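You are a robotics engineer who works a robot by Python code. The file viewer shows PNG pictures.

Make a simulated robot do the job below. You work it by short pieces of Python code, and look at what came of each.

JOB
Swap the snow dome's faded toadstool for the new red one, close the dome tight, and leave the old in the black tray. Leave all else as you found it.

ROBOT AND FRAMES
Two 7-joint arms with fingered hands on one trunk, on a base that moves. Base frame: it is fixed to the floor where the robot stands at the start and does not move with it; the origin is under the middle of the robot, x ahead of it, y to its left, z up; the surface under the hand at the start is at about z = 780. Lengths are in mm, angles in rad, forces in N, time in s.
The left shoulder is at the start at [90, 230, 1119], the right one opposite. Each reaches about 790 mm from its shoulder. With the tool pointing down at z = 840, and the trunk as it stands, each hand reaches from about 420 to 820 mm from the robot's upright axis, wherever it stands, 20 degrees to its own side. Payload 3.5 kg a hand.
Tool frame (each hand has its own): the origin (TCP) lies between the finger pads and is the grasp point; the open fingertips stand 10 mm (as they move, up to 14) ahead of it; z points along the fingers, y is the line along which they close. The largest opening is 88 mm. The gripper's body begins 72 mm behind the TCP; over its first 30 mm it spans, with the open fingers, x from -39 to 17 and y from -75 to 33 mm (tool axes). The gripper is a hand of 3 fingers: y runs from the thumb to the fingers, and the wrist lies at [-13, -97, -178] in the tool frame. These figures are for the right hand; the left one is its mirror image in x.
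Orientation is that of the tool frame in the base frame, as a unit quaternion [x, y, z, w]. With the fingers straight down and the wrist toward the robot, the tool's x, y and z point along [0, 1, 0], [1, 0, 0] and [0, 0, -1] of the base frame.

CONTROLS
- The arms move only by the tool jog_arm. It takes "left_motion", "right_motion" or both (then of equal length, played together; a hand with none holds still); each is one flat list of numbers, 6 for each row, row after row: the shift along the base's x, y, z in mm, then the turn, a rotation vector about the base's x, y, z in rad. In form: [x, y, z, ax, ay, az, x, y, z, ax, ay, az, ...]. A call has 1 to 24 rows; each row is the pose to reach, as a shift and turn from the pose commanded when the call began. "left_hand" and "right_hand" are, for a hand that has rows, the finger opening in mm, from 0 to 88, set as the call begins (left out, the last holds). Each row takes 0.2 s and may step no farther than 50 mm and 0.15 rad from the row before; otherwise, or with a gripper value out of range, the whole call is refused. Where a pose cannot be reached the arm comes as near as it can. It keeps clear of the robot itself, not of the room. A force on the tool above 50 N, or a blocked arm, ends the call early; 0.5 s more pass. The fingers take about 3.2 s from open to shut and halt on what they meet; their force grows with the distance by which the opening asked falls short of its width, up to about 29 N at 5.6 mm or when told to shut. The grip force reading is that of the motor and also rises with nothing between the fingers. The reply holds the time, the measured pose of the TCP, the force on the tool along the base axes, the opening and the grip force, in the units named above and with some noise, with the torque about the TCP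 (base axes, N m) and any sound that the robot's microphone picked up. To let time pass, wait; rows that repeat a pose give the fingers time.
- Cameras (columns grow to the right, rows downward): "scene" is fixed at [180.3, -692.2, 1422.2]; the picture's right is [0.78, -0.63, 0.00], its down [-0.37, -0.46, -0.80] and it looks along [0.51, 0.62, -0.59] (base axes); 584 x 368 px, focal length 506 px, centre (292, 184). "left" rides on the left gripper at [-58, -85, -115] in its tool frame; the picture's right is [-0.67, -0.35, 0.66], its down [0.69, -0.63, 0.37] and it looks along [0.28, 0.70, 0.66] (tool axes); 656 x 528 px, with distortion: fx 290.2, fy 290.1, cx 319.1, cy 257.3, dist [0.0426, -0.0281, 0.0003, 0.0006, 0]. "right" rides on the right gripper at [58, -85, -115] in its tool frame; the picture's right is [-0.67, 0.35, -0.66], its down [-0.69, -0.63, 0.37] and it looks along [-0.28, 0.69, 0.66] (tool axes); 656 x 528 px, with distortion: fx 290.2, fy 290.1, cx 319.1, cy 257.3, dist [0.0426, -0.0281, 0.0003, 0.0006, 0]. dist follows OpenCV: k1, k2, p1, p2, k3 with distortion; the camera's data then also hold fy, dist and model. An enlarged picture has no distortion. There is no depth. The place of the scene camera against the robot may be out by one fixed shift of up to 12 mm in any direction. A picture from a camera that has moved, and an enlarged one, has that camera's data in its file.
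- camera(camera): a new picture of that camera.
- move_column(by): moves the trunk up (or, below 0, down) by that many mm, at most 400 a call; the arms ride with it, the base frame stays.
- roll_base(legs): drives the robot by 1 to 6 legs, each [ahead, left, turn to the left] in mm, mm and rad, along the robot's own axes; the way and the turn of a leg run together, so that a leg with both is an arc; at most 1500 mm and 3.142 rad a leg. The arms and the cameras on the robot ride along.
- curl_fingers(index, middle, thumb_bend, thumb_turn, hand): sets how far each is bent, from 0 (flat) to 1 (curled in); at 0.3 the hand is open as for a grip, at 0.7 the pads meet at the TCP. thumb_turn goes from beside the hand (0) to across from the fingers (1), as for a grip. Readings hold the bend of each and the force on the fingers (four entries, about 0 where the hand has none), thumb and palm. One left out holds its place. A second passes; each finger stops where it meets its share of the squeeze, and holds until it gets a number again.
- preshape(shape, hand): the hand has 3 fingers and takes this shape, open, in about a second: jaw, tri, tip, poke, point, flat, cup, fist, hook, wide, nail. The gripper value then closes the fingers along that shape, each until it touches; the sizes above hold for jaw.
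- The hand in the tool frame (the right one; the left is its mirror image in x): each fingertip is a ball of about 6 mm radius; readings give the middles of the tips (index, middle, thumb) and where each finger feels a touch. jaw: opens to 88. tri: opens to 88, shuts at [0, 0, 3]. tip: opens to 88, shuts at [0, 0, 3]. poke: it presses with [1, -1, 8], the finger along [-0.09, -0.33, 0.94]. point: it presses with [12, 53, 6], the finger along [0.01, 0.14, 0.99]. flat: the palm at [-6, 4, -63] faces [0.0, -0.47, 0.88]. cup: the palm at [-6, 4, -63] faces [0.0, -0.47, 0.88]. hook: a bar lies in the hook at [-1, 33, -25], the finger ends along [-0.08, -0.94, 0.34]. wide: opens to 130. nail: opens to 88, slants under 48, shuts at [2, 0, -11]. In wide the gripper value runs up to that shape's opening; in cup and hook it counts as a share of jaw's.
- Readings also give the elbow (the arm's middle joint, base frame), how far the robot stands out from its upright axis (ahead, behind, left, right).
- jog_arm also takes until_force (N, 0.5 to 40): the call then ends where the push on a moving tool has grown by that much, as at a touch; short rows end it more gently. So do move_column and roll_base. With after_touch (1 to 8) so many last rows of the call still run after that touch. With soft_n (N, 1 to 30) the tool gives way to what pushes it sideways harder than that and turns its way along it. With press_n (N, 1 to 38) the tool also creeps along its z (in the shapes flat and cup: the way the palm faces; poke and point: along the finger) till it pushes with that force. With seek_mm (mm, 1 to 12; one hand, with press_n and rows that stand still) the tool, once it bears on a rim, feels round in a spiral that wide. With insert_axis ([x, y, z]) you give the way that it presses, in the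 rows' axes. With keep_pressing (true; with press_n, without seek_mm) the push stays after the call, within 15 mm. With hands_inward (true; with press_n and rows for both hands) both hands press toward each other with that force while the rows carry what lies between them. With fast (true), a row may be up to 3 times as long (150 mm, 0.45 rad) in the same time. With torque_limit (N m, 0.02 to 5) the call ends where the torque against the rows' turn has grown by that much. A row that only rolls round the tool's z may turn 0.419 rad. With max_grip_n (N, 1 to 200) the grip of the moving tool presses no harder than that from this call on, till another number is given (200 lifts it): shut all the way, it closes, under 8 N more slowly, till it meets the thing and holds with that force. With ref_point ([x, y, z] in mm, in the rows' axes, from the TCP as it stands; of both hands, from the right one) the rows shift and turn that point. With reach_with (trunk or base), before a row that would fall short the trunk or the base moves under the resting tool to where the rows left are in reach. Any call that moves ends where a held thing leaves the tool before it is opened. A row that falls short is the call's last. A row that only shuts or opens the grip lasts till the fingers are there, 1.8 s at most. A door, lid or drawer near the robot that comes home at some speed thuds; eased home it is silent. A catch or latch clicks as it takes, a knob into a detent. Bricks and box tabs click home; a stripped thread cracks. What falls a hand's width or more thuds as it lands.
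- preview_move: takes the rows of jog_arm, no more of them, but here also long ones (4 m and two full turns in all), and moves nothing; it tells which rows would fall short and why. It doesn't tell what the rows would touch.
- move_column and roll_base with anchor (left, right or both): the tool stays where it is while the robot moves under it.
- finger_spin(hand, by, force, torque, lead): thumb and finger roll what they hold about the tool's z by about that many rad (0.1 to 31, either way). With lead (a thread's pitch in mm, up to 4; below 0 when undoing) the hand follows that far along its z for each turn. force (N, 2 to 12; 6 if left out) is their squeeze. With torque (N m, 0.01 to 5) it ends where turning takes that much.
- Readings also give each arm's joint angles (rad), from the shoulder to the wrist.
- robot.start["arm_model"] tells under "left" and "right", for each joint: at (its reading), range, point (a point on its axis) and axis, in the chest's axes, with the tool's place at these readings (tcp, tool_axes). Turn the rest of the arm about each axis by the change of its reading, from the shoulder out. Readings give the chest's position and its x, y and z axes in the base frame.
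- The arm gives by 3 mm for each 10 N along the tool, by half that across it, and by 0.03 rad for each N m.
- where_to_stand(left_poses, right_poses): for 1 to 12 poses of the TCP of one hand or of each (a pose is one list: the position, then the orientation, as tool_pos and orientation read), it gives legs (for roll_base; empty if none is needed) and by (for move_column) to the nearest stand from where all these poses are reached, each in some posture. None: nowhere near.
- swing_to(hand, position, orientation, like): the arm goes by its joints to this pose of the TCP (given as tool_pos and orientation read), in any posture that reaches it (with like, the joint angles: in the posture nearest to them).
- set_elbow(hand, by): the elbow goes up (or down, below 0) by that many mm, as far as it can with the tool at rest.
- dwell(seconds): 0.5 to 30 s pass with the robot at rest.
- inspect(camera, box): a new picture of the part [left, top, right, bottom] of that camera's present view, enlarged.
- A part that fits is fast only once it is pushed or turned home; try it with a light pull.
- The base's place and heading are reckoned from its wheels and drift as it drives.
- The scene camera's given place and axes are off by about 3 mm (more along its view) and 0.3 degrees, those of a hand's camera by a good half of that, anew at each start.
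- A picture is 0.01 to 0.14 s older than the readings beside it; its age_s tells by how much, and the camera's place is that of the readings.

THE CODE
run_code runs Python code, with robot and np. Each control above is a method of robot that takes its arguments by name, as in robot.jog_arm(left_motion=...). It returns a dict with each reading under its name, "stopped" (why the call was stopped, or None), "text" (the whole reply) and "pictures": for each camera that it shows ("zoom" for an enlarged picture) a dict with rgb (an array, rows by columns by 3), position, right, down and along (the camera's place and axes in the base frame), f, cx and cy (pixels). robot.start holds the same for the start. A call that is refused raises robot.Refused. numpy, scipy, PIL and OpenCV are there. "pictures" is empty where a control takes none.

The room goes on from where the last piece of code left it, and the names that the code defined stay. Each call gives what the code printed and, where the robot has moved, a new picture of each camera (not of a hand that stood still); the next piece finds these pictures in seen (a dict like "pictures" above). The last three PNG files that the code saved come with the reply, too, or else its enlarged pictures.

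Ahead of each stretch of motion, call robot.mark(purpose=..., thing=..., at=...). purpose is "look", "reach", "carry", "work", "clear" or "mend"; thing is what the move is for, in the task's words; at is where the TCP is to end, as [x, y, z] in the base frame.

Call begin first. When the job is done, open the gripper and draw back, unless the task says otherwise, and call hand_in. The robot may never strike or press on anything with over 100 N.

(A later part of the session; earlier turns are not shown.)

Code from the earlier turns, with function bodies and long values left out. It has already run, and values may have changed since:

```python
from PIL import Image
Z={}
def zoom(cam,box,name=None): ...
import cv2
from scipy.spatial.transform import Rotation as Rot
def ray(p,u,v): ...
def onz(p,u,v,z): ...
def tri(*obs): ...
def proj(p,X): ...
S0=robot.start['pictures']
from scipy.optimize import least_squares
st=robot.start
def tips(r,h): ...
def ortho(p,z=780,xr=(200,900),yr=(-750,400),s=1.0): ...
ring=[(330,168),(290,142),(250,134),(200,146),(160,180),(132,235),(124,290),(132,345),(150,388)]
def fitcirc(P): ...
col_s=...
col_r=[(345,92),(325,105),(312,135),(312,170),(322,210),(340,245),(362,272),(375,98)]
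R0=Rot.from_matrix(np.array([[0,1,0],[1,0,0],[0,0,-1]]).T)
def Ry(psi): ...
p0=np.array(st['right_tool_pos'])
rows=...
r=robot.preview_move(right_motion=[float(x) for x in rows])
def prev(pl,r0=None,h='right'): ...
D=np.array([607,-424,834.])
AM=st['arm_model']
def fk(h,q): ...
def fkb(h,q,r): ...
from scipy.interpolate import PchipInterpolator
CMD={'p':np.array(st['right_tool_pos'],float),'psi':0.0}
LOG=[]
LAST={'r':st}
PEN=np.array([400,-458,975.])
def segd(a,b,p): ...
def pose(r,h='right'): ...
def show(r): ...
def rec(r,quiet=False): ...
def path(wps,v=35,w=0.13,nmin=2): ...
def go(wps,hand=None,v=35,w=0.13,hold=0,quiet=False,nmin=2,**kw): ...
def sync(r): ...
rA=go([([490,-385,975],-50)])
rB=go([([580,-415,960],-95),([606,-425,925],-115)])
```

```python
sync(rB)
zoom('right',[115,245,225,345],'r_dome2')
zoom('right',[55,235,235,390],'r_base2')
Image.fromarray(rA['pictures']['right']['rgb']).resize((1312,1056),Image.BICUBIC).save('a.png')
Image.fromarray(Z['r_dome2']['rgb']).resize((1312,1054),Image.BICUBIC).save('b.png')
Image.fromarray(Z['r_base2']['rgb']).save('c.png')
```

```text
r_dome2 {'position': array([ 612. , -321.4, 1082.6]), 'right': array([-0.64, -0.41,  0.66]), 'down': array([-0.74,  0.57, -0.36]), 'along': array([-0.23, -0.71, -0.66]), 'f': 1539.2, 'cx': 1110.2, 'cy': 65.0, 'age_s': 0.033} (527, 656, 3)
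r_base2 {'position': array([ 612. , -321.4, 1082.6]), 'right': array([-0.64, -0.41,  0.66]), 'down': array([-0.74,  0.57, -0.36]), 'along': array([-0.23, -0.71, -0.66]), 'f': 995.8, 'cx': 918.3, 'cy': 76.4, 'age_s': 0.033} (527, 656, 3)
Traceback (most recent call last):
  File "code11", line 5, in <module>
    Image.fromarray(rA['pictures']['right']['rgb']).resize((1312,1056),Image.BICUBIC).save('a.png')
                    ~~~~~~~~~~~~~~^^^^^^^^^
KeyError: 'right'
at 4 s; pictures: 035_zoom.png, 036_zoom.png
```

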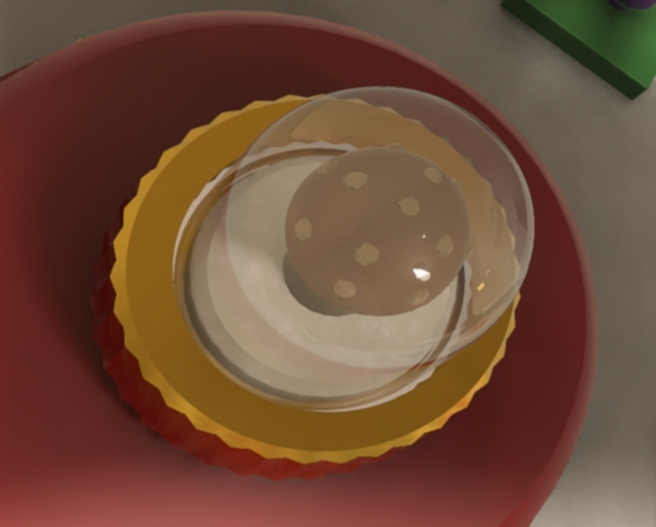

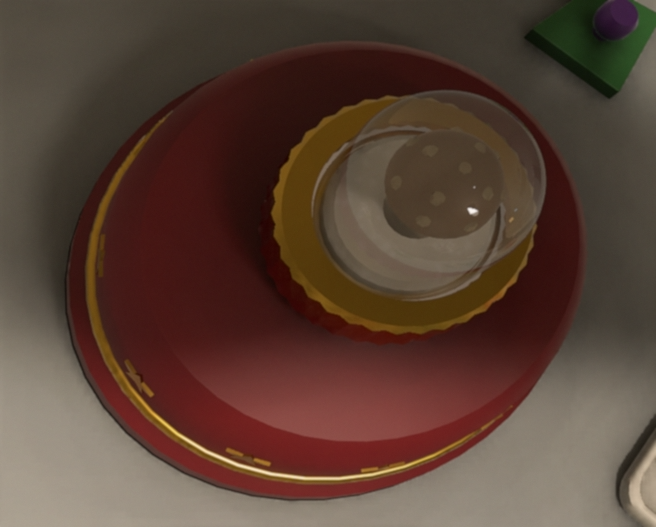

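```python
col_r2=[(112,283),(114,242),(133,200),(160,157),(192,129),(238,107),(290,96),(122,329),(149,379),(184,414),(227,443),(274,459),(324,464),(373,459),(420,444),(460,415),(494,378),(515,325)]
for z in (830,832,834,836,838): print(z,fitcirc([onz(Z['r_dome2'],u,v,z) for u,v in col_r2]),fitcirc([onz(Z['r_dome'],u,v,z) for u,v in col_r]))
print('cap',tri((Z['r_dome2'],378,231),(Z['r_dome'],463,151)))
print('knob',tri((seen['right'],66,491),(S0['right'],249,177)),tri((seen['right'],200,468),(S0['right'],252,238)))
print('pen',tri((seen['right'],455,410),(Z['s_mid'],288,298)))
def circ(c,r,z,n=120):
    a=np.linspace(0,2*np.pi,n);return np.c_[c[0]+r*np.cos(a),c[1]+r*np.sin(a),np.full(n,z)]
def overlay(p,curves,fn,s=2):
    im=cv2.resize(np.ascontiguousarray(p['rgb']),None,fx=s,fy=s,interpolation=cv2.INTER_CUBIC)
    for c in curves:
        for u,v in proj(p,c):
            if abs(u)<5e3 and abs(v)<5e3: cv2.circle(im,(int(round(u*s)),int(round(v*s))),1,(0,255,255),-1)
    Image.fromarray(im).save(fn)
c=(605,-425.5)
cv_=[circ(c,30,834),circ(c,30,820),circ(c,62,781),circ(c,21,855),circ(c,1,876),circ(c,7.5,833),circ(c,12,856)]
overlay(Z['r_dome'],cv_,'a.png');overlay(Z['r_base2'],cv_,'b.png')
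sd=dict(Z['s_dome']);sd['position']=sd['position']+np.array([605-614.1,-425.5+418.5,0])
overlay(sd,cv_,'c.png')
```

```text
830 (array([ 610.03, -425.76]), np.float64(29.88187321644057), np.float64(0.4098031597265326)) (array([ 611.05, -427.58]), np.float64(30.881371424622337), np.float64(0.6007603342255514))
832 (array([ 610.05, -424.93]), np.float64(29.64527881251511), np.float64(0.40655847912191234)) (array([ 608.08, -426.7 ]), np.float64(30.613536459955576), np.float64(0.5955499237083934))
834 (array([ 610.06, -424.1 ]), np.float64(29.40868440858678), np.float64(0.4033137985198323)) (array([ 605.12, -425.82]), np.float64(30.345701495306653), np.float64(0.5903395131732907))
836 (array([ 610.08, -423.28]), np.float64(29.17209000465202), np.float64(0.4000691179236675)) (array([ 602.16, -424.95]), np.float64(30.077866530654273), np.float64(0.5851291026393071))
838 (array([ 610.1 , -422.45]), np.float64(28.93549560072425), np.float64(0.3968244373208627)) (array([ 599.19, -424.07]), np.float64(29.810031566001275), np.float64(0.5799186921087021))
cap (array([ 610.51, -424.54,  853.29]), [0.1455595914657818, 0.1455595914656308])
knob (array([ 561.18, -301.45,  792.22]), [0.6965021901127524, 0.6965021901127327]) (array([ 490.6 , -354.43,  793.69]), [0.4881864183453849, 0.48818641834536924])
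pen (array([ 408.81, -456.32,  959.61]), [0.025258943041015305, 0.025258943040924665])
at 4 s; pictures: a.png, b.png, c.png
```

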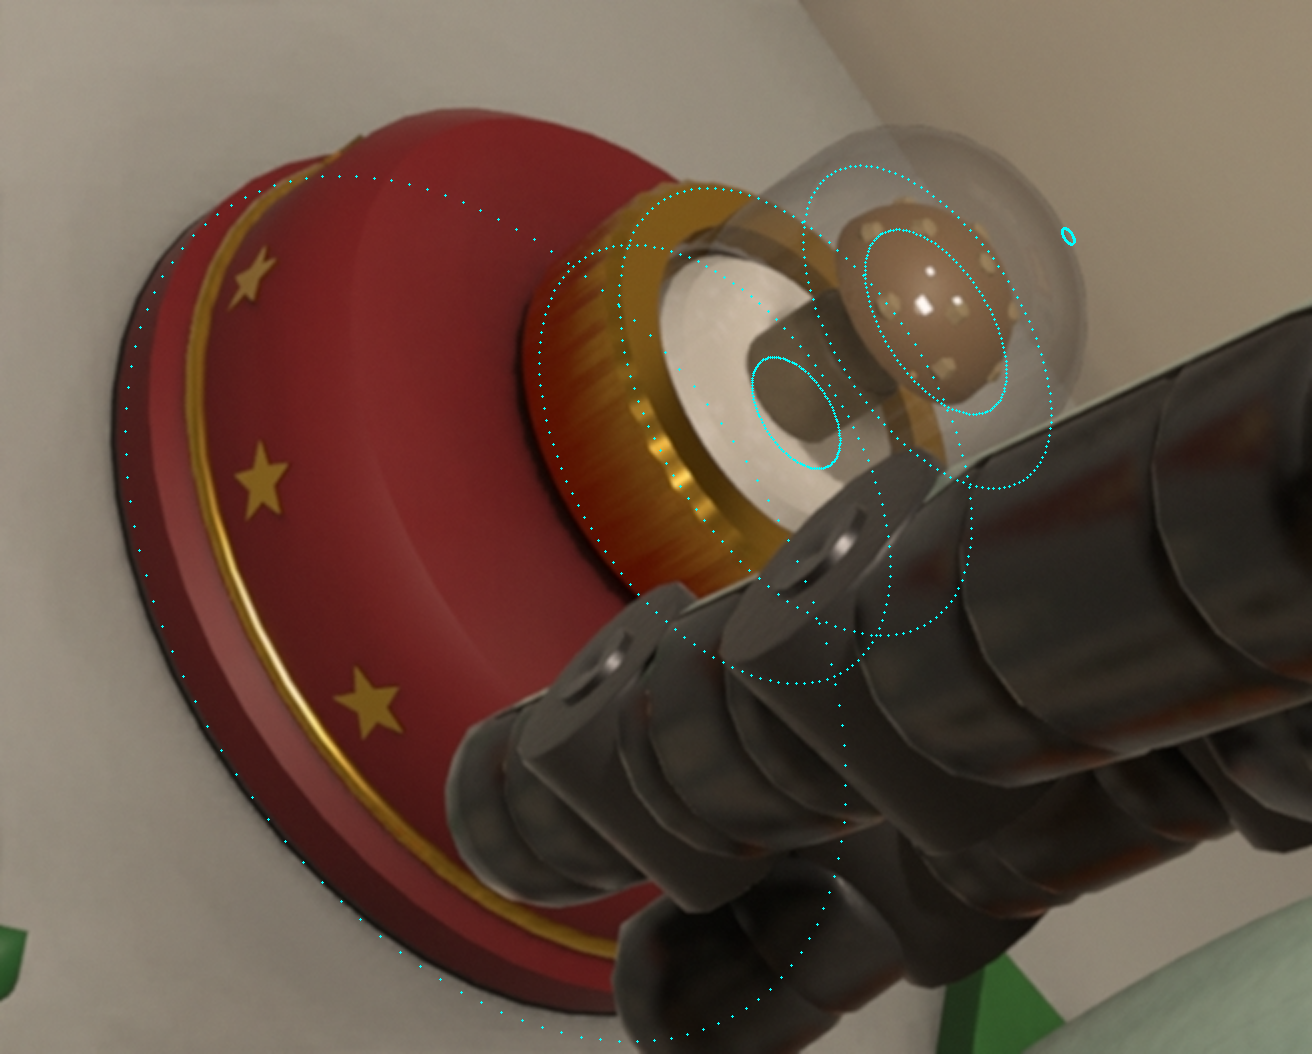

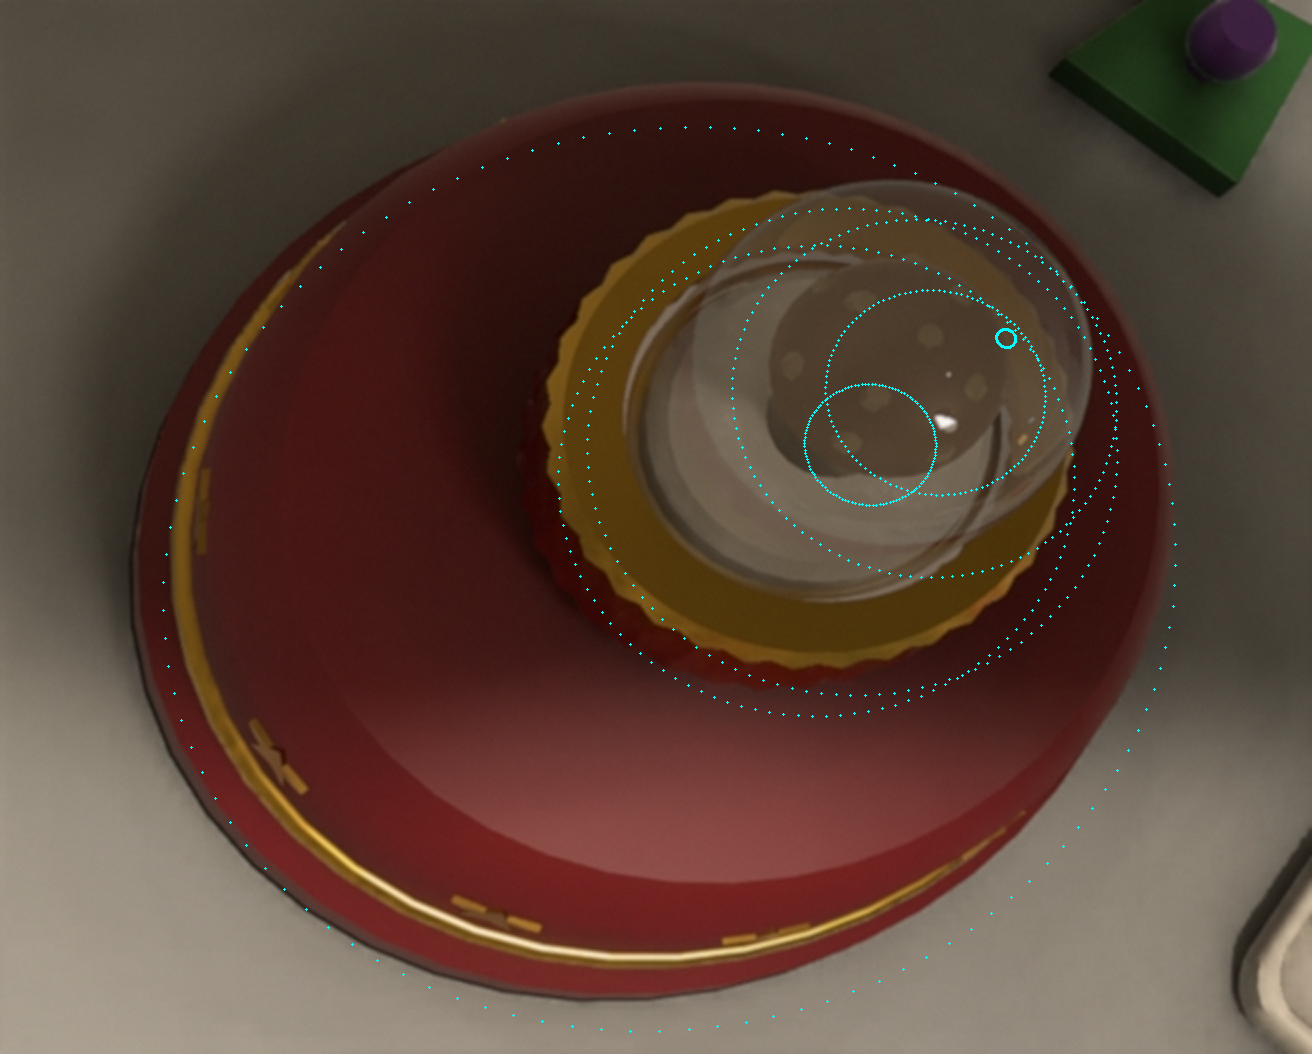

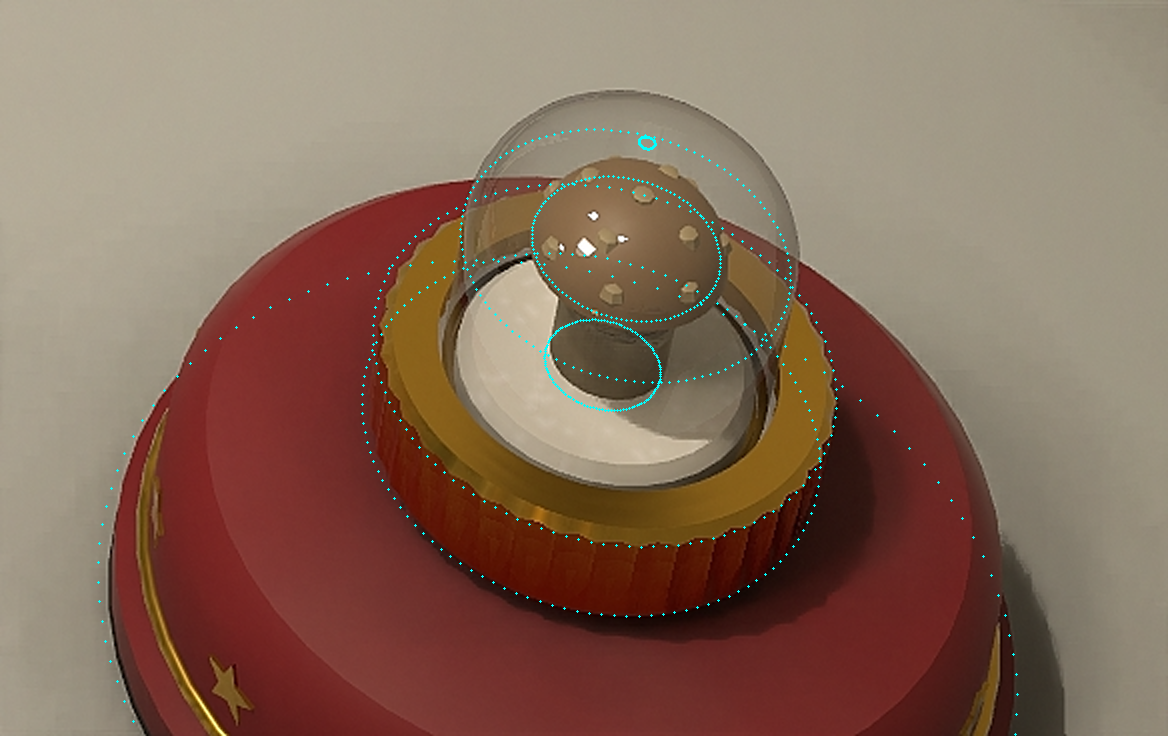

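```python
def short(r): return any('out of reach' in k for k in r)
def go(wps,hand=None,v=35,w=0.13,hold=0,quiet=False,nmin=2,**kw):
    Q=path(wps,v,w,nmin)
    if hold: Q=np.vstack([Q]+[Q[-1]]*hold)
    k=int(np.ceil(len(Q)/24))
    for q in np.array_split(Q,k):
        rows=np.c_[q[:,:3]-CMD['p'],np.zeros((len(q),2)),np.radians(q[:,3]-CMD['psi'])]
        a=dict(kw)
        if hand is not None: a['right_hand']=float(hand)
        r=robot.jog_arm(right_motion=[float(x) for x in rows.ravel()],**a)
        rec(r,quiet)
        if r['stopped'] or short(r):
            sync(r);return r
        CMD['p']=q[-1,:3].copy();CMD['psi']=float(q[-1,3])
    return r
def zoom(cam,box,name=None):
    r=robot.inspect(camera=cam,box=box)
    p=r['pictures']['zoom'];p['r']=r if 'right_tool_pos' in r else LAST['r']
    if name: Z[name]=p
    return p
robot.mark(purpose='reach',thing="snow dome's screw collar",at=[610,-425,833])
r=go([([602,-422,925],-80),([610,-425,885],-80)],hand=78,v=25)
p=robot.camera(camera='right');print(p.keys());Z['h1']=p['pictures']['right']
uv=proj(Z['h1'],[610,-425,835])[0];print(uv)
zoom('right',[int(uv[0]-75),int(uv[1]-65),int(uv[0]+85),int(uv[1]+65)],'r_dome3')
```

```text
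t=5.1 stop=None p=[ 563.8 -409.9  966. ] psi=-84.7 zax=[2. 0.] F=[0.0, -0.3, -0.9] T=[0.0, -0.01, 0.01] w=81.0 gf=2.1
   ff [0.1, 0.0, 0.0, 0.1, 0.1, 0.1] tips [[5.5, 42.9, 3.7], [-8.8, 44.6, 4.1], [0.0, -40.7, 4.5]] elbow [ 273.2 -421.1 1202.7] pen-forearm 218 q [-1.145, 2.552, 1.271, 1.377, 2.04, -1.957, 2.658] chest [35.4, -3.9, 1096.5]
    {'right hand out of reach, approached as far as the arm can': 'row 1 (row 1: joint 1, 2 at its end (1 is at the shoulder); short by 11.0 mm and 0.017 rad)', "right joints allow a turn about the tool's z of": [0.0, -2.094]}
dict_keys(['stopped', 'text', 'taken', 'pictures'])
[175.   298.98]
at 5 s; pictures: scene, right, 039_zoom.png
```

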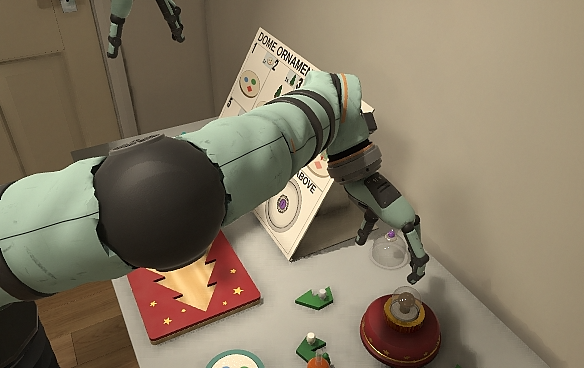

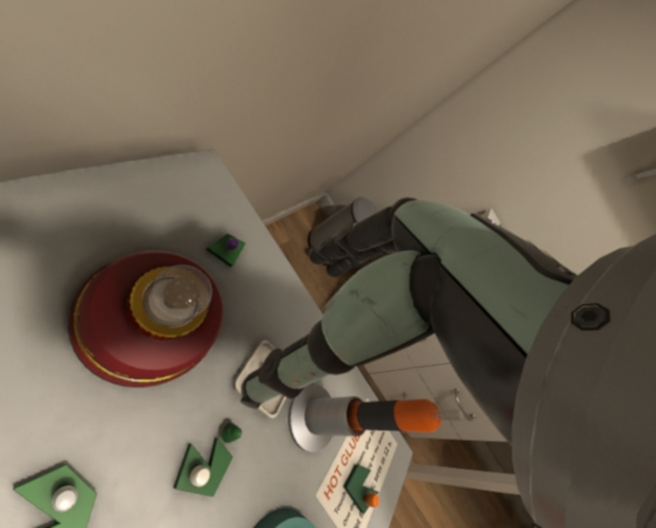

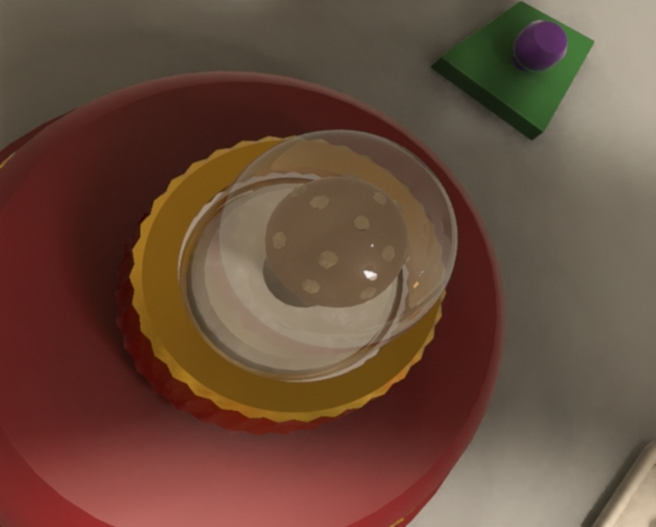

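```python
def rows_of(q): return [float(x) for x in np.c_[q[:,:3]-CMD['p'],np.zeros((len(q),2)),np.radians(q[:,3]-CMD['psi'])].ravel()]
def pv(wps,v=35,w=0.13,extra=None):
    Q=path(wps,v,w)
    if extra: Q=np.vstack([Q]+[list(p)+[a] for p,a in extra])
    if len(Q)>24: Q=Q[np.round(np.linspace(0,len(Q)-1,24)).astype(int)]
    t=robot.preview_move(right_motion=rows_of(Q))['text'].split('\n')[0]
    print(len(Q),t);return t.startswith('every')
D=np.array([610,-425,833.])
for a in (-75,-65,-55,-45):
    print(a);pv([([590,-419,935],a),([610,-425,885],a)],v=25,extra=[(D,a),(D,-20),(D,20),(D,50),(D,70),(D,20),(D,-20),(D,a)])
```

```text
-75
13 right hand would fall short: row 2, 3, 4, 5, 6, 7, 8, 9, 10, 11, 12, 13 (row 2: joint 1, 2 at its end (1 is at the shoulder); short by 25.0 mm and 0.105 rad; another posture of the arm reaches the last pose; with reach_with the robot looks for a place from which the rows are in reach)
-65
15 right hand would fall short: row 5, 6, 7, 8, 9, 10, 11, 12, 13, 14, 15 (row 5: joint 1, 2 at its end (1 is at the shoulder); short by 15.0 mm and 0.0 rad; another posture of the arm reaches the last pose; with reach_with the robot looks for a place from which the rows are in reach)
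-55
17 right hand would fall short: row 8, 9, 10, 11, 12, 13, 14, 15, 16, 17 (row 8: joint 1, 2 at its end (1 is at the shoulder); short by 10.0 mm and 0.0 rad; another posture of the arm reaches the last pose; with reach_with the robot looks for a place from which the rows are in reach)
-45
20 right hand would fall short: row 12, 13, 14, 15, 16, 17, 18, 19, 20 (row 12: joint 1, 2 at its end (1 is at the shoulder); short by 3.0 mm and 0.0 rad; another posture of the arm reaches the last pose; with reach_with the robot looks for a place from which the rows are in reach)
at 5 s; pictures: scene
```

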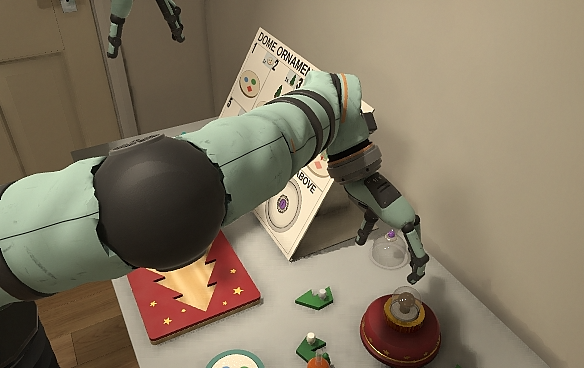

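```python
rc=LAST['r'];qc=np.array(rc['right_joint angles']);RG=np.array(AM['right']['range'])
def ik(p,R,q0,r=rc,ez=None,wq=0.02):
    Rm=R.as_matrix()
    def f(q):
        P,t,M=fkb('right',q,r)
        e=[(t-p),200*Rot.from_matrix(M@Rm.T).as_rotvec(),wq*(q-q0)]
        if ez is not None: e.append([0.02*(P[3][2]-ez)])
        return np.concatenate(e)
    s=least_squares(f,np.clip(q0,RG[:,0]+1e-3,RG[:,1]-1e-3),bounds=(RG[:,0],RG[:,1]))
    return s.x,np.linalg.norm(s.fun[:6])
qb=np.array([2.0,1.19,-1.87,1.37,2.04,-1.95,2.65])
for psi in (-110,-85,-45,0,45,65):
  for ez in (1050,1100,1150):
    q,e=ik(D,Ry(psi),qb,ez=ez);P,t,M=fkb('right',q,rc);print(psi,ez,q,'%.1f'%e,P[3],'%.0f'%segd(P[3],P[5],PEN))
for ez in (1080,1130,1190):
    q,e=ik(np.array([590,-420,960]),Ry(-85),qb,ez=ez);print(q,e)
    for s in np.linspace(0,1,9):
        P,t,M=fkb('right',qc+(q-qc)*s,rc);print('   ',t,P[5],P[3])
```

```text
-110 1050 [ 1.47  0.91 -1.37  0.91  1.9  -2.18  3.  ] 0.0 [ 356.3  -386.05 1072.01] 119
-110 1100 [ 1.61  0.91 -1.7   0.92  2.04 -2.    2.94] 0.0 [ 362.48 -378.2  1100.01] 141
-110 1150 [ 1.89  0.77 -2.47  0.91  2.47 -1.57  2.7 ] 0.0 [ 379.87 -329.78 1149.97] 192
-85 1050 [ 1.28  1.03 -1.09  1.24  1.56 -2.08  2.65] 0.0 [ 322.47 -429.53 1050.01] 85
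-85 1100 [ 1.52  1.08 -1.54  1.24  1.7  -1.84  2.64] 0.0 [ 332.67 -423.99 1100.01] 117
-85 1150 [ 1.79  1.03 -2.05  1.24  1.86 -1.54  2.58] 0.0 [ 347.11 -398.13 1150.  ] 154
-45 1050 [ 1.09  1.22 -0.95  1.51  1.25 -1.55  1.88] 0.0 [ 271.16 -478.08 1050.01] 66
-45 1100 [ 1.36  1.3  -1.39  1.52  1.32 -1.36  1.95] 0.0 [ 282.2  -474.65 1100.01] 89
-45 1150 [ 1.7   1.28 -1.89  1.52  1.38 -1.14  2.  ] 0.0 [ 298.15 -456.26 1150.  ] 114
0 1050 [ 0.93  1.32 -0.79  1.46  1.45 -0.98  0.7 ] 0.0 [ 235.62 -501.08 1050.01] 51
0 1100 [ 1.23  1.42 -1.28  1.48  1.51 -0.76  0.73] 0.0 [ 246.91 -498.88 1100.01] 70
0 1150 [ 1.64  1.41 -1.89  1.48  1.58 -0.51  0.74] 0.0 [ 265.7  -482.26 1150.  ] 87
45 1050 [ 1.06  1.23 -0.88  1.06  2.31 -1.18 -0.62] 0.0 [ 266.53 -481.47 1050.  ] 65
45 1100 [ 1.36  1.31 -1.48  1.06  2.68 -0.97 -0.84] 0.0 [ 278.37 -477.64 1099.98] 87
45 1150 [ 1.5   1.31 -1.74  1.06  2.86 -0.91 -0.96] 0.0 [ 285.85 -471.12 1118.56] 95
65 1050 [ 1.2   1.1  -0.96  0.73  2.57 -1.54 -0.96] 0.0 [ 304.27 -449.39 1049.99] 63
65 1100 [ 1.35  1.15 -1.39  0.73  2.86 -1.42 -1.09] 0.0 [ 309.56 -448.71 1076.76] 80
65 1150 [ 1.35  1.15 -1.39  0.74  2.86 -1.42 -1.09] 0.1 [ 309.52 -448.76 1076.82] 80
[ 1.32  1.11 -0.8   1.41  1.96 -2.7   2.96] 6.159908419800897e-06
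    [ 561.12 -412.32  969.94] [ 538.26 -316.84 1147.56] [ 276.49 -422.45 1201.27]
    [ 527.56 -521.47 1062.05] [ 505.74 -397.45 1221.21] [ 224.15 -452.06 1238.02]
    [ 465.66 -609.69 1107.25] [ 457.11 -477.15 1260.7 ] [ 170.47 -482.77 1241.7 ]
    [ 407.75 -667.82 1096.52] [ 413.59 -543.88 1257.12] [ 131.29 -510.81 1215.09]
    [ 382.05 -688.35 1044.82] [ 396.96 -583.62 1218.02] [ 118.88 -530.92 1168.53]
    [ 399.98 -668.13  981.5 ] [ 417.88 -583.71 1165.19] [ 138.34 -537.5  1117.44]
    [ 454.01 -610.25  936.04] [ 469.28 -537.25 1124.79] [ 185.97 -526.09 1078.2 ]
    [ 524.55 -523.58  927.22] [ 528.71 -446.71 1115.  ] [ 250.09 -494.61 1063.73]
    [ 590. -420.  960.] [ 568.99 -324.57 1137.87] [ 314.2  -444.14 1080.02]
[ 1.54  1.22 -1.19  1.42  1.94 -2.36  2.82] 2.6256067405001054e-06
    [ 561.12 -412.32  969.94] [ 538.26 -316.84 1147.56] [ 276.49 -422.45 1201.27]
    [ 530.22 -520.12 1060.05] [ 506.67 -396.39 1219.17] [ 225.09 -449.12 1241.35]
    [ 471.08 -608.47 1103.04] [ 458.91 -476.94 1257.11] [ 171.74 -478.43 1247.83]
    [ 416.82 -665.7  1088.78] [ 416.85 -543.97 1251.17] [ 133.32 -506.26 1223.82]
    [ 396.12 -682.55 1033.86] [ 403.12 -581.62 1209.79] [ 122.55 -526.89 1180.78]
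    [ 418.26 -656.25  970.34] [ 427.21 -577.12 1157.01] [ 143.9  -534.38 1135.45]
    [ 471.79 -593.37  928.35] [ 478.96 -526.15 1119.71] [ 192.02 -524.27 1104.93]
    [ 535.2  -508.67  924.23] [ 534.22 -436.07 1113.74] [ 253.25 -494.97 1101.67]
    [ 590. -420.  960.] [ 568.99 -324.57 1137.88] [ 309.76 -448.26 1130.01]
[ 1.89  1.24 -1.75  1.42  1.99 -2.    2.69] 6.337187647257521e-07
    [ 561.12 -412.32  969.94] [ 538.26 -316.84 1147.56] [ 276.49 -422.45 1201.27]
    [ 529.02 -524.78 1059.33] [ 505.09 -401.79 1218.98] [ 222.77 -448.12 1245.52]
    [ 467.4  -616.62 1095.33] [ 454.07 -489.3  1252.8 ] [ 166.97 -477.94 1252.02]
    [ 415.45 -670.92 1067.36] [ 411.85 -558.99 1236.61] [ 129.57 -506.55 1225.48]
    [ 404.19 -676.11  999.75] [ 404.68 -590.94 1183.96] [ 124.64 -526.7  1181.39]
    [ 436.69 -633.1   933.09] [ 438.37 -573.2  1126.99] [ 154.43 -531.52 1140.93]
    [ 492.41 -558.49  898.77] [ 494.22 -508.9  1095.55] [ 208.36 -516.94 1123.47]
    [ 547.55 -479.14  907.91] [ 543.86 -416.97 1101.07] [ 266.95 -483.05 1140.  ]
    [ 590. -420.  960.] [ 568.99 -324.58 1137.88] [ 308.52 -434.12 1190.  ]
at 5 s; pictures: none, as the robot has not moved
```

```python
def pvq(Q):
    return robot.preview_move(right_motion=rows_of(np.array(Q)))['text'].split('\n')[0]
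import itertools,time
t0=time.time()
for mid,a in [([470,-370,990],-50),([440,-360,1000],-50),([400,-350,1000],-60),([440,-360,1000],-20),([420,-330,960],-50),([380,-330,960],-60),([380,-330,920],-50),([420,-330,920],-30),([450,-400,1020],-10)]:
    Q=path([(mid,a),([560,-390,930],a)],v=40,w=0.13)
    if len(Q)>22: print('long',len(Q));Q=Q[np.round(np.linspace(0,len(Q)-1,22)).astype(int)]
    Q=np.vstack([Q,[610,-425,885,-70],[610,-425,833,-100]])
    print(mid,a,len(Q),pvq(Q)[:130])
print(time.time()-t0)
for mid,a in [([500,-380,1000],-50),([470,-370,1010],-40),([450,-370,1020],-20)]:
  q1,e=ik(np.array(mid),Ry(a),qc,ez=1230);print('mid',mid,a,q1,e)
  q,e=ik(np.array([590,-415,960]),Ry(-70),qb,ez=1130);print(q,e)
  for s in np.linspace(0,1,9):
        P,t,M=fkb('right',q1+(q-q1)*s,rc);print('   ',t,P[5],P[3])
```

```text
[470, -370, 990] -50 13 right hand would fall short: row 12, 13 (row 12: joint 1, 2 at its end (1 is at the shoulder); short by 35.0 mm and 0.157 rad; ano
[440, -360, 1000] -50 14 right hand would fall short: row 13, 14 (row 13: joint 1, 2 at its end (1 is at the shoulder); short by 34.0 mm and 0.157 rad; ano
[400, -350, 1000] -60 14 right hand would fall short: row 13, 14 (row 13: joint 1, 2 at its end (1 is at the shoulder); short by 43.0 mm and 0.105 rad; ano
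[440, -360, 1000] -20 21 right hand would fall short: row 20, 21 (row 20: joint 1, 2 at its end (1 is at the shoulder); short by 23.0 mm and 0.244 rad; ano
[420, -330, 960] -50 14 right hand would fall short: row 13, 14 (row 13: joint 1, 2 at its end (1 is at the shoulder); short by 34.0 mm and 0.157 rad; ano
[380, -330, 960] -60 15 right hand would fall short: row 14, 15 (row 14: joint 1, 2 at its end (1 is at the shoulder); short by 42.0 mm and 0.105 rad; ano
[380, -330, 920] -50 15 right hand would fall short: row 14, 15 (row 14: joint 1, 2 at its end (1 is at the shoulder); short by 33.0 mm and 0.157 rad; ano
[420, -330, 920] -30 19 right hand would fall short: row 18, 19 (row 18: joint 1, 2 at its end (1 is at the shoulder); short by 25.0 mm and 0.227 rad; ano
[450, -400, 1020] -10 23 right hand would fall short: row 22, 23 (row 22: joint 1, 2 at its end (1 is at the shoulder); short by 21.0 mm and 0.279 rad; ano
1.0582740306854248
mid [500, -380, 1000] -50 [-0.84  2.24  1.1   1.92  1.83 -1.67  2.22] 4.12467767028244e-06
[ 1.49  1.29 -1.15  1.55  1.77 -2.15  2.51] 2.4073413888216537e-06
    [ 500. -380. 1000.] [ 428.05 -313.89 1177.88] [ 196.44 -475.75 1229.99]
    [ 489.24 -461.17 1032.14] [ 418.62 -374.48 1201.51] [ 158.87 -493.72 1231.01]
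    [ 470.04 -524.08 1039.43] [ 406.6  -430.08 1207.73] [ 131.12 -511.54 1213.45]
    [ 456.93 -561.78 1021.56] [ 401.9  -471.8  1194.94] [ 120.01 -526.2  1183.2 ]
    [ 460.   -570.72  988.54] [ 412.33 -491.71 1169.3 ] [ 128.95 -534.47 1148.72]
    [ 481.11 -552.3   955.16] [ 439.35 -484.87 1141.97] [ 157.08 -533.54 1119.32]
    [ 514.92 -513.22  934.6 ] [ 477.16 -451.14 1124.09] [ 199.38 -521.61 1103.3 ]
    [ 553.42 -463.81  935.  ] [ 515.58 -395.77 1122.42] [ 247.65 -498.28 1106.25]
    [ 590. -415.  960.] [ 545.01 -328.27 1137.88] [ 292.24 -464.67 1130.01]
mid [470, -370, 1010] -40 [-0.64  2.13  0.97  2.08  1.81 -1.61  2.07] 8.497774792571858e-06
[ 1.49  1.29 -1.15  1.55  1.77 -2.15  2.51] 2.4073413888216537e-06
    [ 470. -370. 1010.] [ 387.67 -317.39 1187.88] [ 163.6  -492.27 1229.98]
    [ 468.95 -438.05 1026.21] [ 387.82 -370.27 1199.45] [ 136.28 -507.88 1218.1 ]
    [ 463.53 -489.59 1023.63] [ 388.31 -416.84 1197.52] [ 120.9  -521.91 1194.21]
    [ 463.24 -519.63 1004.31] [ 395.83 -450.12 1182.67] [ 121.03 -531.94 1163.94]
    [ 473.8  -526.44  976.4 ] [ 414.65 -464.42 1160.37] [ 137.54 -535.68 1134.04]
    [ 495.61 -512.33  950.32] [ 444.5  -456.78 1138.7 ] [ 168.37 -531.32 1111.23]
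    [ 525.2  -483.47  935.15] [ 480.71 -427.97 1125.22] [ 208.87 -517.85 1101.08]
    [ 557.9  -448.29  937.08] [ 516.3  -382.64 1124.56] [ 252.56 -495.3  1107.05]
    [ 590. -415.  960.] [ 545.01 -328.27 1137.88] [ 292.24 -464.67 1130.01]
mid [450, -370, 1020] -20 [ 0.34  2.05  0.03  2.21  1.81 -1.32  1.59] 5.273551008825552e-05
[ 1.49  1.29 -1.15  1.55  1.77 -2.15  2.51] 2.4073413888216537e-06
    [ 450. -370. 1020.] [ 354.64 -348.72 1197.88] [ 117.13 -507.21 1229.99]
    [ 464.12 -401.8  1016.63] [ 370.13 -376.94 1194.78] [ 120.66 -519.2  1204.06]
    [ 477.84 -425.09 1005.8 ] [ 388.62 -397.96 1186.05] [ 131.91 -526.82 1178.83]
    [ 492.7  -439.13  990.4 ] [ 410.8  -409.93 1173.79] [ 150.14 -529.54 1156.26]
    [ 509.31 -444.39  973.88] [ 436.38 -411.8  1160.45] [ 174.13 -527.02 1138.05]
    [ 527.68 -442.4   959.65] [ 464.27 -403.41 1148.45] [ 202.27 -519.12 1125.6 ]
    [ 547.49 -435.34  950.81] [ 492.84 -385.56 1139.82] [ 232.68 -505.89 1119.85]
    [ 568.38 -425.57  950.12] [ 520.28 -359.81 1136.  ] [ 263.35 -487.59 1121.32]
    [ 590. -415.  960.] [ 545.01 -328.27 1137.88] [ 292.24 -464.67 1130.01]
at 5 s; pictures: scene
```

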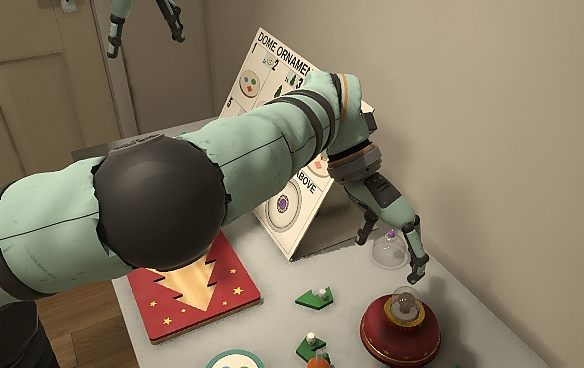

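```python
robot.mark(purpose='mend',thing="arm posture for reaching the snow dome",at=[590,-400,1000])
wp=[([450,-350,1020],-40)]
if pv(wp,v=40):
    r=go(wp,v=40)
    rc=r;qc=np.array(r['right_joint angles'])
    for tg,a,ez in [([590,-400,1000],-75,1150),([590,-400,980],-85,1130),([600,-415,960],-90,1130)]:
        q,e=ik(np.array(tg),Ry(a),qb,r=rc,ez=ez);print(q,e)
        for s in np.linspace(0,1,9):
            P,t,M=fkb('right',qc+(q-qc)*s,rc);print('   ',t,P[5],P[3])
    Z['m1']=robot.camera(camera='right')['pictures']['right']
    uv=proj(Z['m1'],[480,-452,795])[0];print(uv)
    zoom('right',[int(uv[0]-55),int(uv[1]-45),int(uv[0]+55),int(uv[1]+45)],'r_new2')
```

```text
7 every row is in reach
t=7.0 stop=None p=[ 448.7 -350.8 1018. ] psi=-40.2 zax=[1. 3.] F=[0.0, -0.2, 0.9] T=[-0.02, 0.0, 0.0] w=78.9 gf=0.1
   ff [0.1, 0.1, 0.0, 0.0, 0.0, 0.0] tips [[5.3, 41.0, 4.6], [-9.0, 45.5, 3.0], [0.2, -45.2, 2.3]] elbow [ 153.9 -495.8 1220.8] pen-forearm 267 q [-0.714, 2.094, 1.138, 2.169, 1.89, -1.761, 2.187] chest [34.9, -3.9, 1096.2]
    {"right joints allow a turn about the tool's z of": [0.873, -1.92]}
[ 1.62  1.25 -1.19  1.5   1.95 -2.34  2.68] 2.254194662460294e-06
    [ 445.72 -351.42 1021.89] [ 362.95 -298.94 1199.6 ] [ 156.94 -497.81 1223.44]
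    [ 448.97 -419.78 1038.46] [ 368.88 -352.47 1212.36] [ 130.04 -512.18 1211.4 ]
    [ 447.29 -472.33 1036.27] [ 374.43 -401.88 1212.1 ] [ 116.21 -525.25 1186.44]
    [ 450.93 -502.79 1017.05] [ 386.97 -438.33 1198.55] [ 119.58 -534.13 1155.23]
    [ 465.88 -508.77  989.79] [ 411.37 -454.33 1177.55] [ 140.82 -536.06 1125.81]
    [ 491.97 -493.01  966.14] [ 446.96 -445.98 1158.36] [ 176.92 -528.97 1105.99]
    [ 524.69 -463.07  955.97] [ 487.7  -414.39 1149.48] [ 221.65 -511.89 1101.87]
    [ 558.73 -429.    965.79] [ 525.24 -365.77 1155.7 ] [ 266.83 -485.15 1116.62]
    [ 590. -400. 1000.] [ 552.74 -309.67 1177.87] [ 303.78 -450.38 1150.01]
[ 1.55  1.18 -1.13  1.42  2.05 -2.53  2.94] 4.227029687526443e-06
    [ 445.72 -351.42 1021.89] [ 362.95 -298.94 1199.6 ] [ 156.94 -497.81 1223.44]
    [ 447.45 -425.46 1038.48] [ 369.45 -356.9  1212.84] [ 128.54 -513.44 1209.33]
    [ 442.97 -482.21 1033.97] [ 374.96 -410.54 1211.24] [ 114.07 -527.2  1181.54]
    [ 444.04 -514.86 1010.43] [ 387.89 -450.17 1194.41] [ 117.84 -536.09 1147.02]
    [ 457.62 -520.95  978.02] [ 413.89 -467.5  1168.85] [ 140.57 -537.26 1114.19]
    [ 483.83 -503.63  949.68] [ 452.48 -458.05 1144.94] [ 179.17 -528.54 1091.22]
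    [ 518.06 -471.01  936.28] [ 497.11 -422.82 1132.3 ] [ 227.2  -508.95 1084.54]
    [ 554.85 -433.48  944.85] [ 538.5  -368.29 1136.34] [ 276.16 -478.86 1097.52]
    [ 590. -400.  980.] [ 568.99 -304.57 1157.87] [ 317.1  -439.97 1130.01]
[ 1.58  1.15 -1.23  1.31  1.99 -2.41  2.9 ] 3.057861846148803e-06
    [ 445.72 -351.42 1021.89] [ 362.95 -298.94 1199.6 ] [ 156.94 -497.81 1223.44]
    [ 449.54 -429.73 1037.03] [ 371.74 -361.97 1211.79] [ 127.96 -514.   1208.36]
    [ 446.   -490.32 1029.13] [ 378.6  -420.66 1207.43] [ 113.62 -528.06 1179.08]
    [ 447.83 -525.09 1000.38] [ 392.96 -463.88 1185.93] [ 118.37 -536.79 1143.04]
    [ 462.5  -531.21  962.15] [ 421.19 -482.52 1154.79] [ 142.84 -537.19 1109.16]
    [ 489.96 -512.68  928.88] [ 462.7  -472.27 1125.88] [ 183.48 -527.08 1086.05]
    [ 525.28 -479.43  912.53] [ 510.31 -435.41 1110.08] [ 233.29 -505.59 1080.29]
    [ 563.22 -443.65  920.99] [ 554.38 -380.2  1113.56] [ 283.2  -473.34 1095.12]
    [ 600. -415.  960.] [ 587.39 -318.11 1137.87] [ 323.86 -432.34 1130.01]
[255.02 328.4 ]
at 7 s; pictures: scene, right, 059_zoom.png
```

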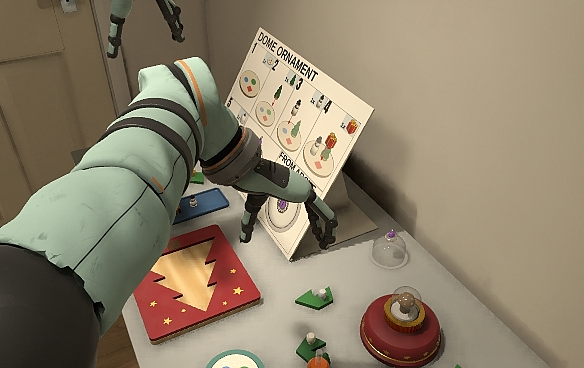

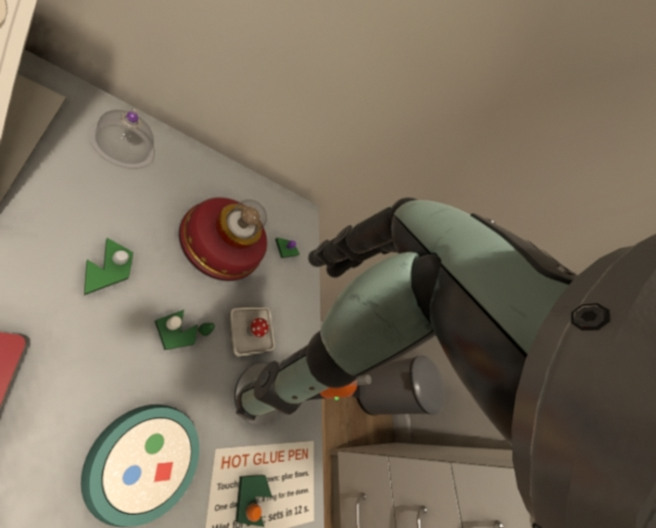

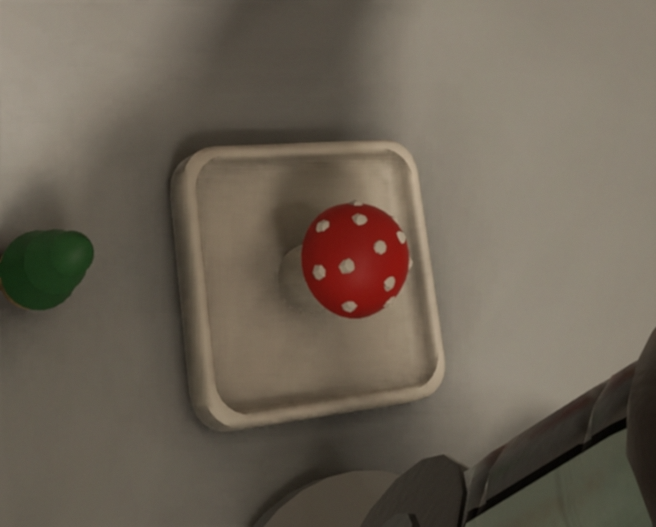

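```python
print('new cap',tri((Z['r_new2'],356,260),(Z['r_new'],373,257)))
zoom('right',[170,185,280,290],'r_dome4')
PEN=np.array([404,-458,968.]);PENB=np.array([404,-458,780.])
HP=np.array([[0,-50,8],[0,-55,-30],[0,50,8],[-10,55,-10],[58,-85,-115],[0,0,0]])
best=None
for tg,a,ez in [([600,-400,1020],-65,1170),([600,-390,1030],-65,1160),([600,-380,1040],-60,1170)]:
    q,e=ik(np.array(tg),Ry(a),qb,r=rc,ez=ez);m=1e9
    for s in np.linspace(0,1,41):
        P,t,M=fkb('right',qc+(q-qc)*s,rc);m=min(m,min(segd(PEN,PENB,t+M@h) for h in HP))
    print(tg,a,q,m)
    if best is None and m>55: best=(tg,a,q)
print(best)
if best:
    tg,a,q=best
    robot.mark(purpose='mend',thing="arm posture for reaching the snow dome",at=tg)
    try:
        r=rec(robot.swing_to(hand='right',position=tg,orientation=[float(x) for x in Ry(a).as_quat()],like=[float(x) for x in q]))
        CMD['p']=np.array(tg,float);CMD['psi']=a
        if r['stopped']: sync(r)
    except robot.Refused as e: print('refused',e)
```

```text
new cap (array([ 480.02, -455.22,  800.62]), [0.61126977529328, 0.6112697752931538])
[600, -400, 1020] -65 [ 1.71  1.3  -1.28  1.5   1.87 -2.14  2.39] 60.9289207589767
[600, -390, 1030] -65 [ 1.66  1.26 -1.16  1.5   1.9  -2.27  2.45] 63.76611143015274
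[600, -380, 1040] -60 [ 1.71  1.28 -1.2   1.53  1.89 -2.2   2.36] 66.16306624094227
([600, -400, 1020], -65, array([ 1.71,  1.3 , -1.28,  1.5 ,  1.87, -2.14,  2.39]))
t=10.7 stop=None p=[ 599.8 -400.4 1020. ] psi=-64.9 zax=[0. 0.] F=[-0.8, 0.0, 1.2] T=[0.02, 0.0, -0.01] w=78.9 gf=0.2
   ff [0.0, 0.1, 0.1, 0.0, 0.1, 0.0] tips [[5.3, 41.0, 4.6], [-9.0, 45.5, 3.0], [0.2, -45.2, 2.3]] elbow [ 294.5 -452.6 1169.7] pen-forearm 217 q [1.71, 1.309, -1.281, 1.517, 1.873, -2.143, 2.393] chest [34.5, -0.9, 1097.1]
at 11 s; pictures: scene, right, 061_zoom.png
```

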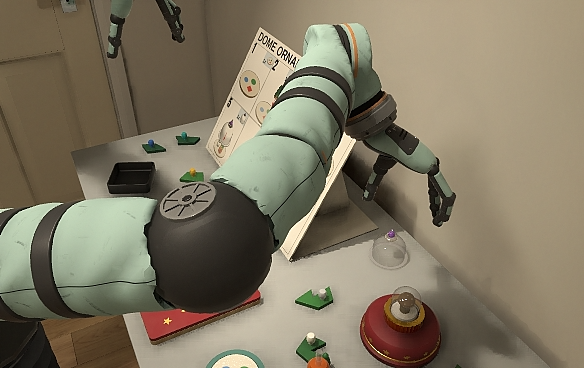

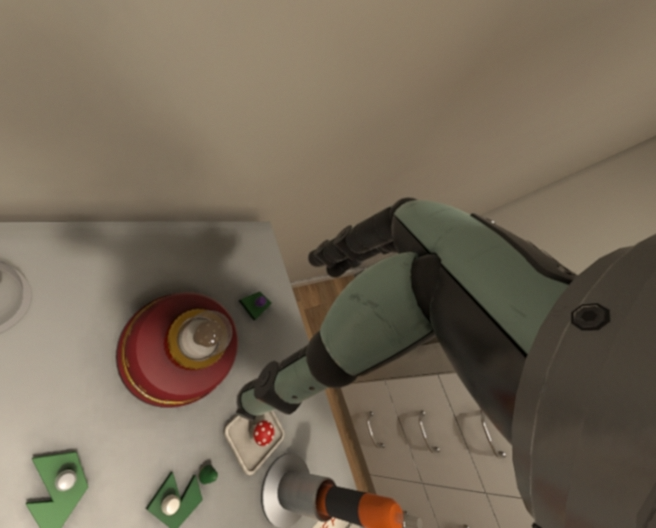

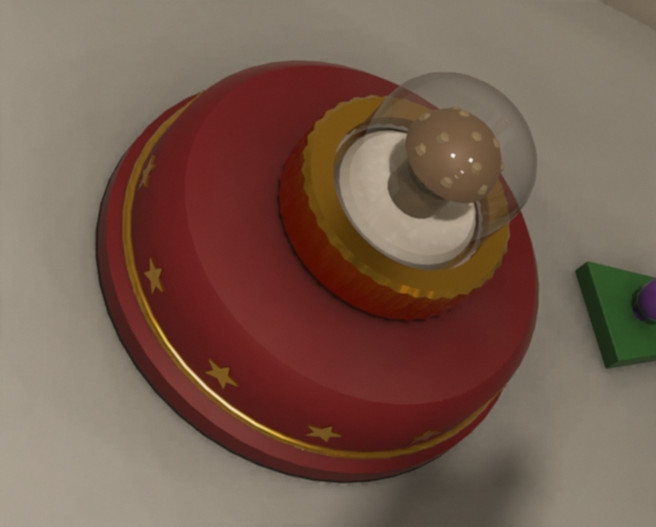

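```python
def zat(X,hw,name,cam='right',hh=None):
    p=robot.camera(camera=cam)['pictures'][cam];Z[name+'_full']=p
    uv=proj(p,X)[0];hh=hh or hw*0.8;H,W=p['rgb'].shape[:2]
    return zoom(cam,[max(0,int(uv[0]-hw)),max(0,int(uv[1]-hh)),min(W,int(uv[0]+hw)),min(H,int(uv[1]+hh))],name)
zat([480,-455,795],55,'r_new3');zat([610,-425,840],55,'r_dome5')
ok=None
for a in (-105,-95,-85):
    if pv([([609,-423,930],a+5),([610,-425,885],a)],v=28,extra=[(D,a),(D,-60),(D,-20),(D,20),(D,50),(D,20),(D,-20),(D,-60),(D,a)]) and ok is None: ok=a
print(ok)
if ok:
    robot.mark(purpose='reach',thing="snow dome's screw collar",at=[610,-425,833])
    r=go([([609,-423,930],ok+5),([610,-425,885],ok)],v=28)
    zat([610,-425,840],85,'r_dome6')
```

```text
17 every row is in reach
16 every row is in reach
15 every row is in reach
-105
t=12.8 stop=None p=[ 610.  -425.3  884.4] psi=-105.1 zax=[0. 2.] F=[0.0, -0.3, -0.6] T=[0.01, 0.0, -0.01] w=78.9 gf=0.0
   ff [0.0, 0.0, 0.1, 0.1, 0.0, 0.1] tips [[5.3, 41.0, 4.6], [-9.0, 45.5, 3.0], [0.2, -45.2, 2.3]] elbow [ 346.9 -401.8 1120.3] pen-forearm 157 q [1.611, 1.03, -1.515, 1.079, 2.011, -2.178, 2.971] chest [34.7, -0.8, 1097.1]
    {"right joints allow a turn about the tool's z of": [0.349, -3.142]}
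at 13 s; pictures: scene, right, 065_zoom.png, 067_zoom.png, 073_zoom.png
```

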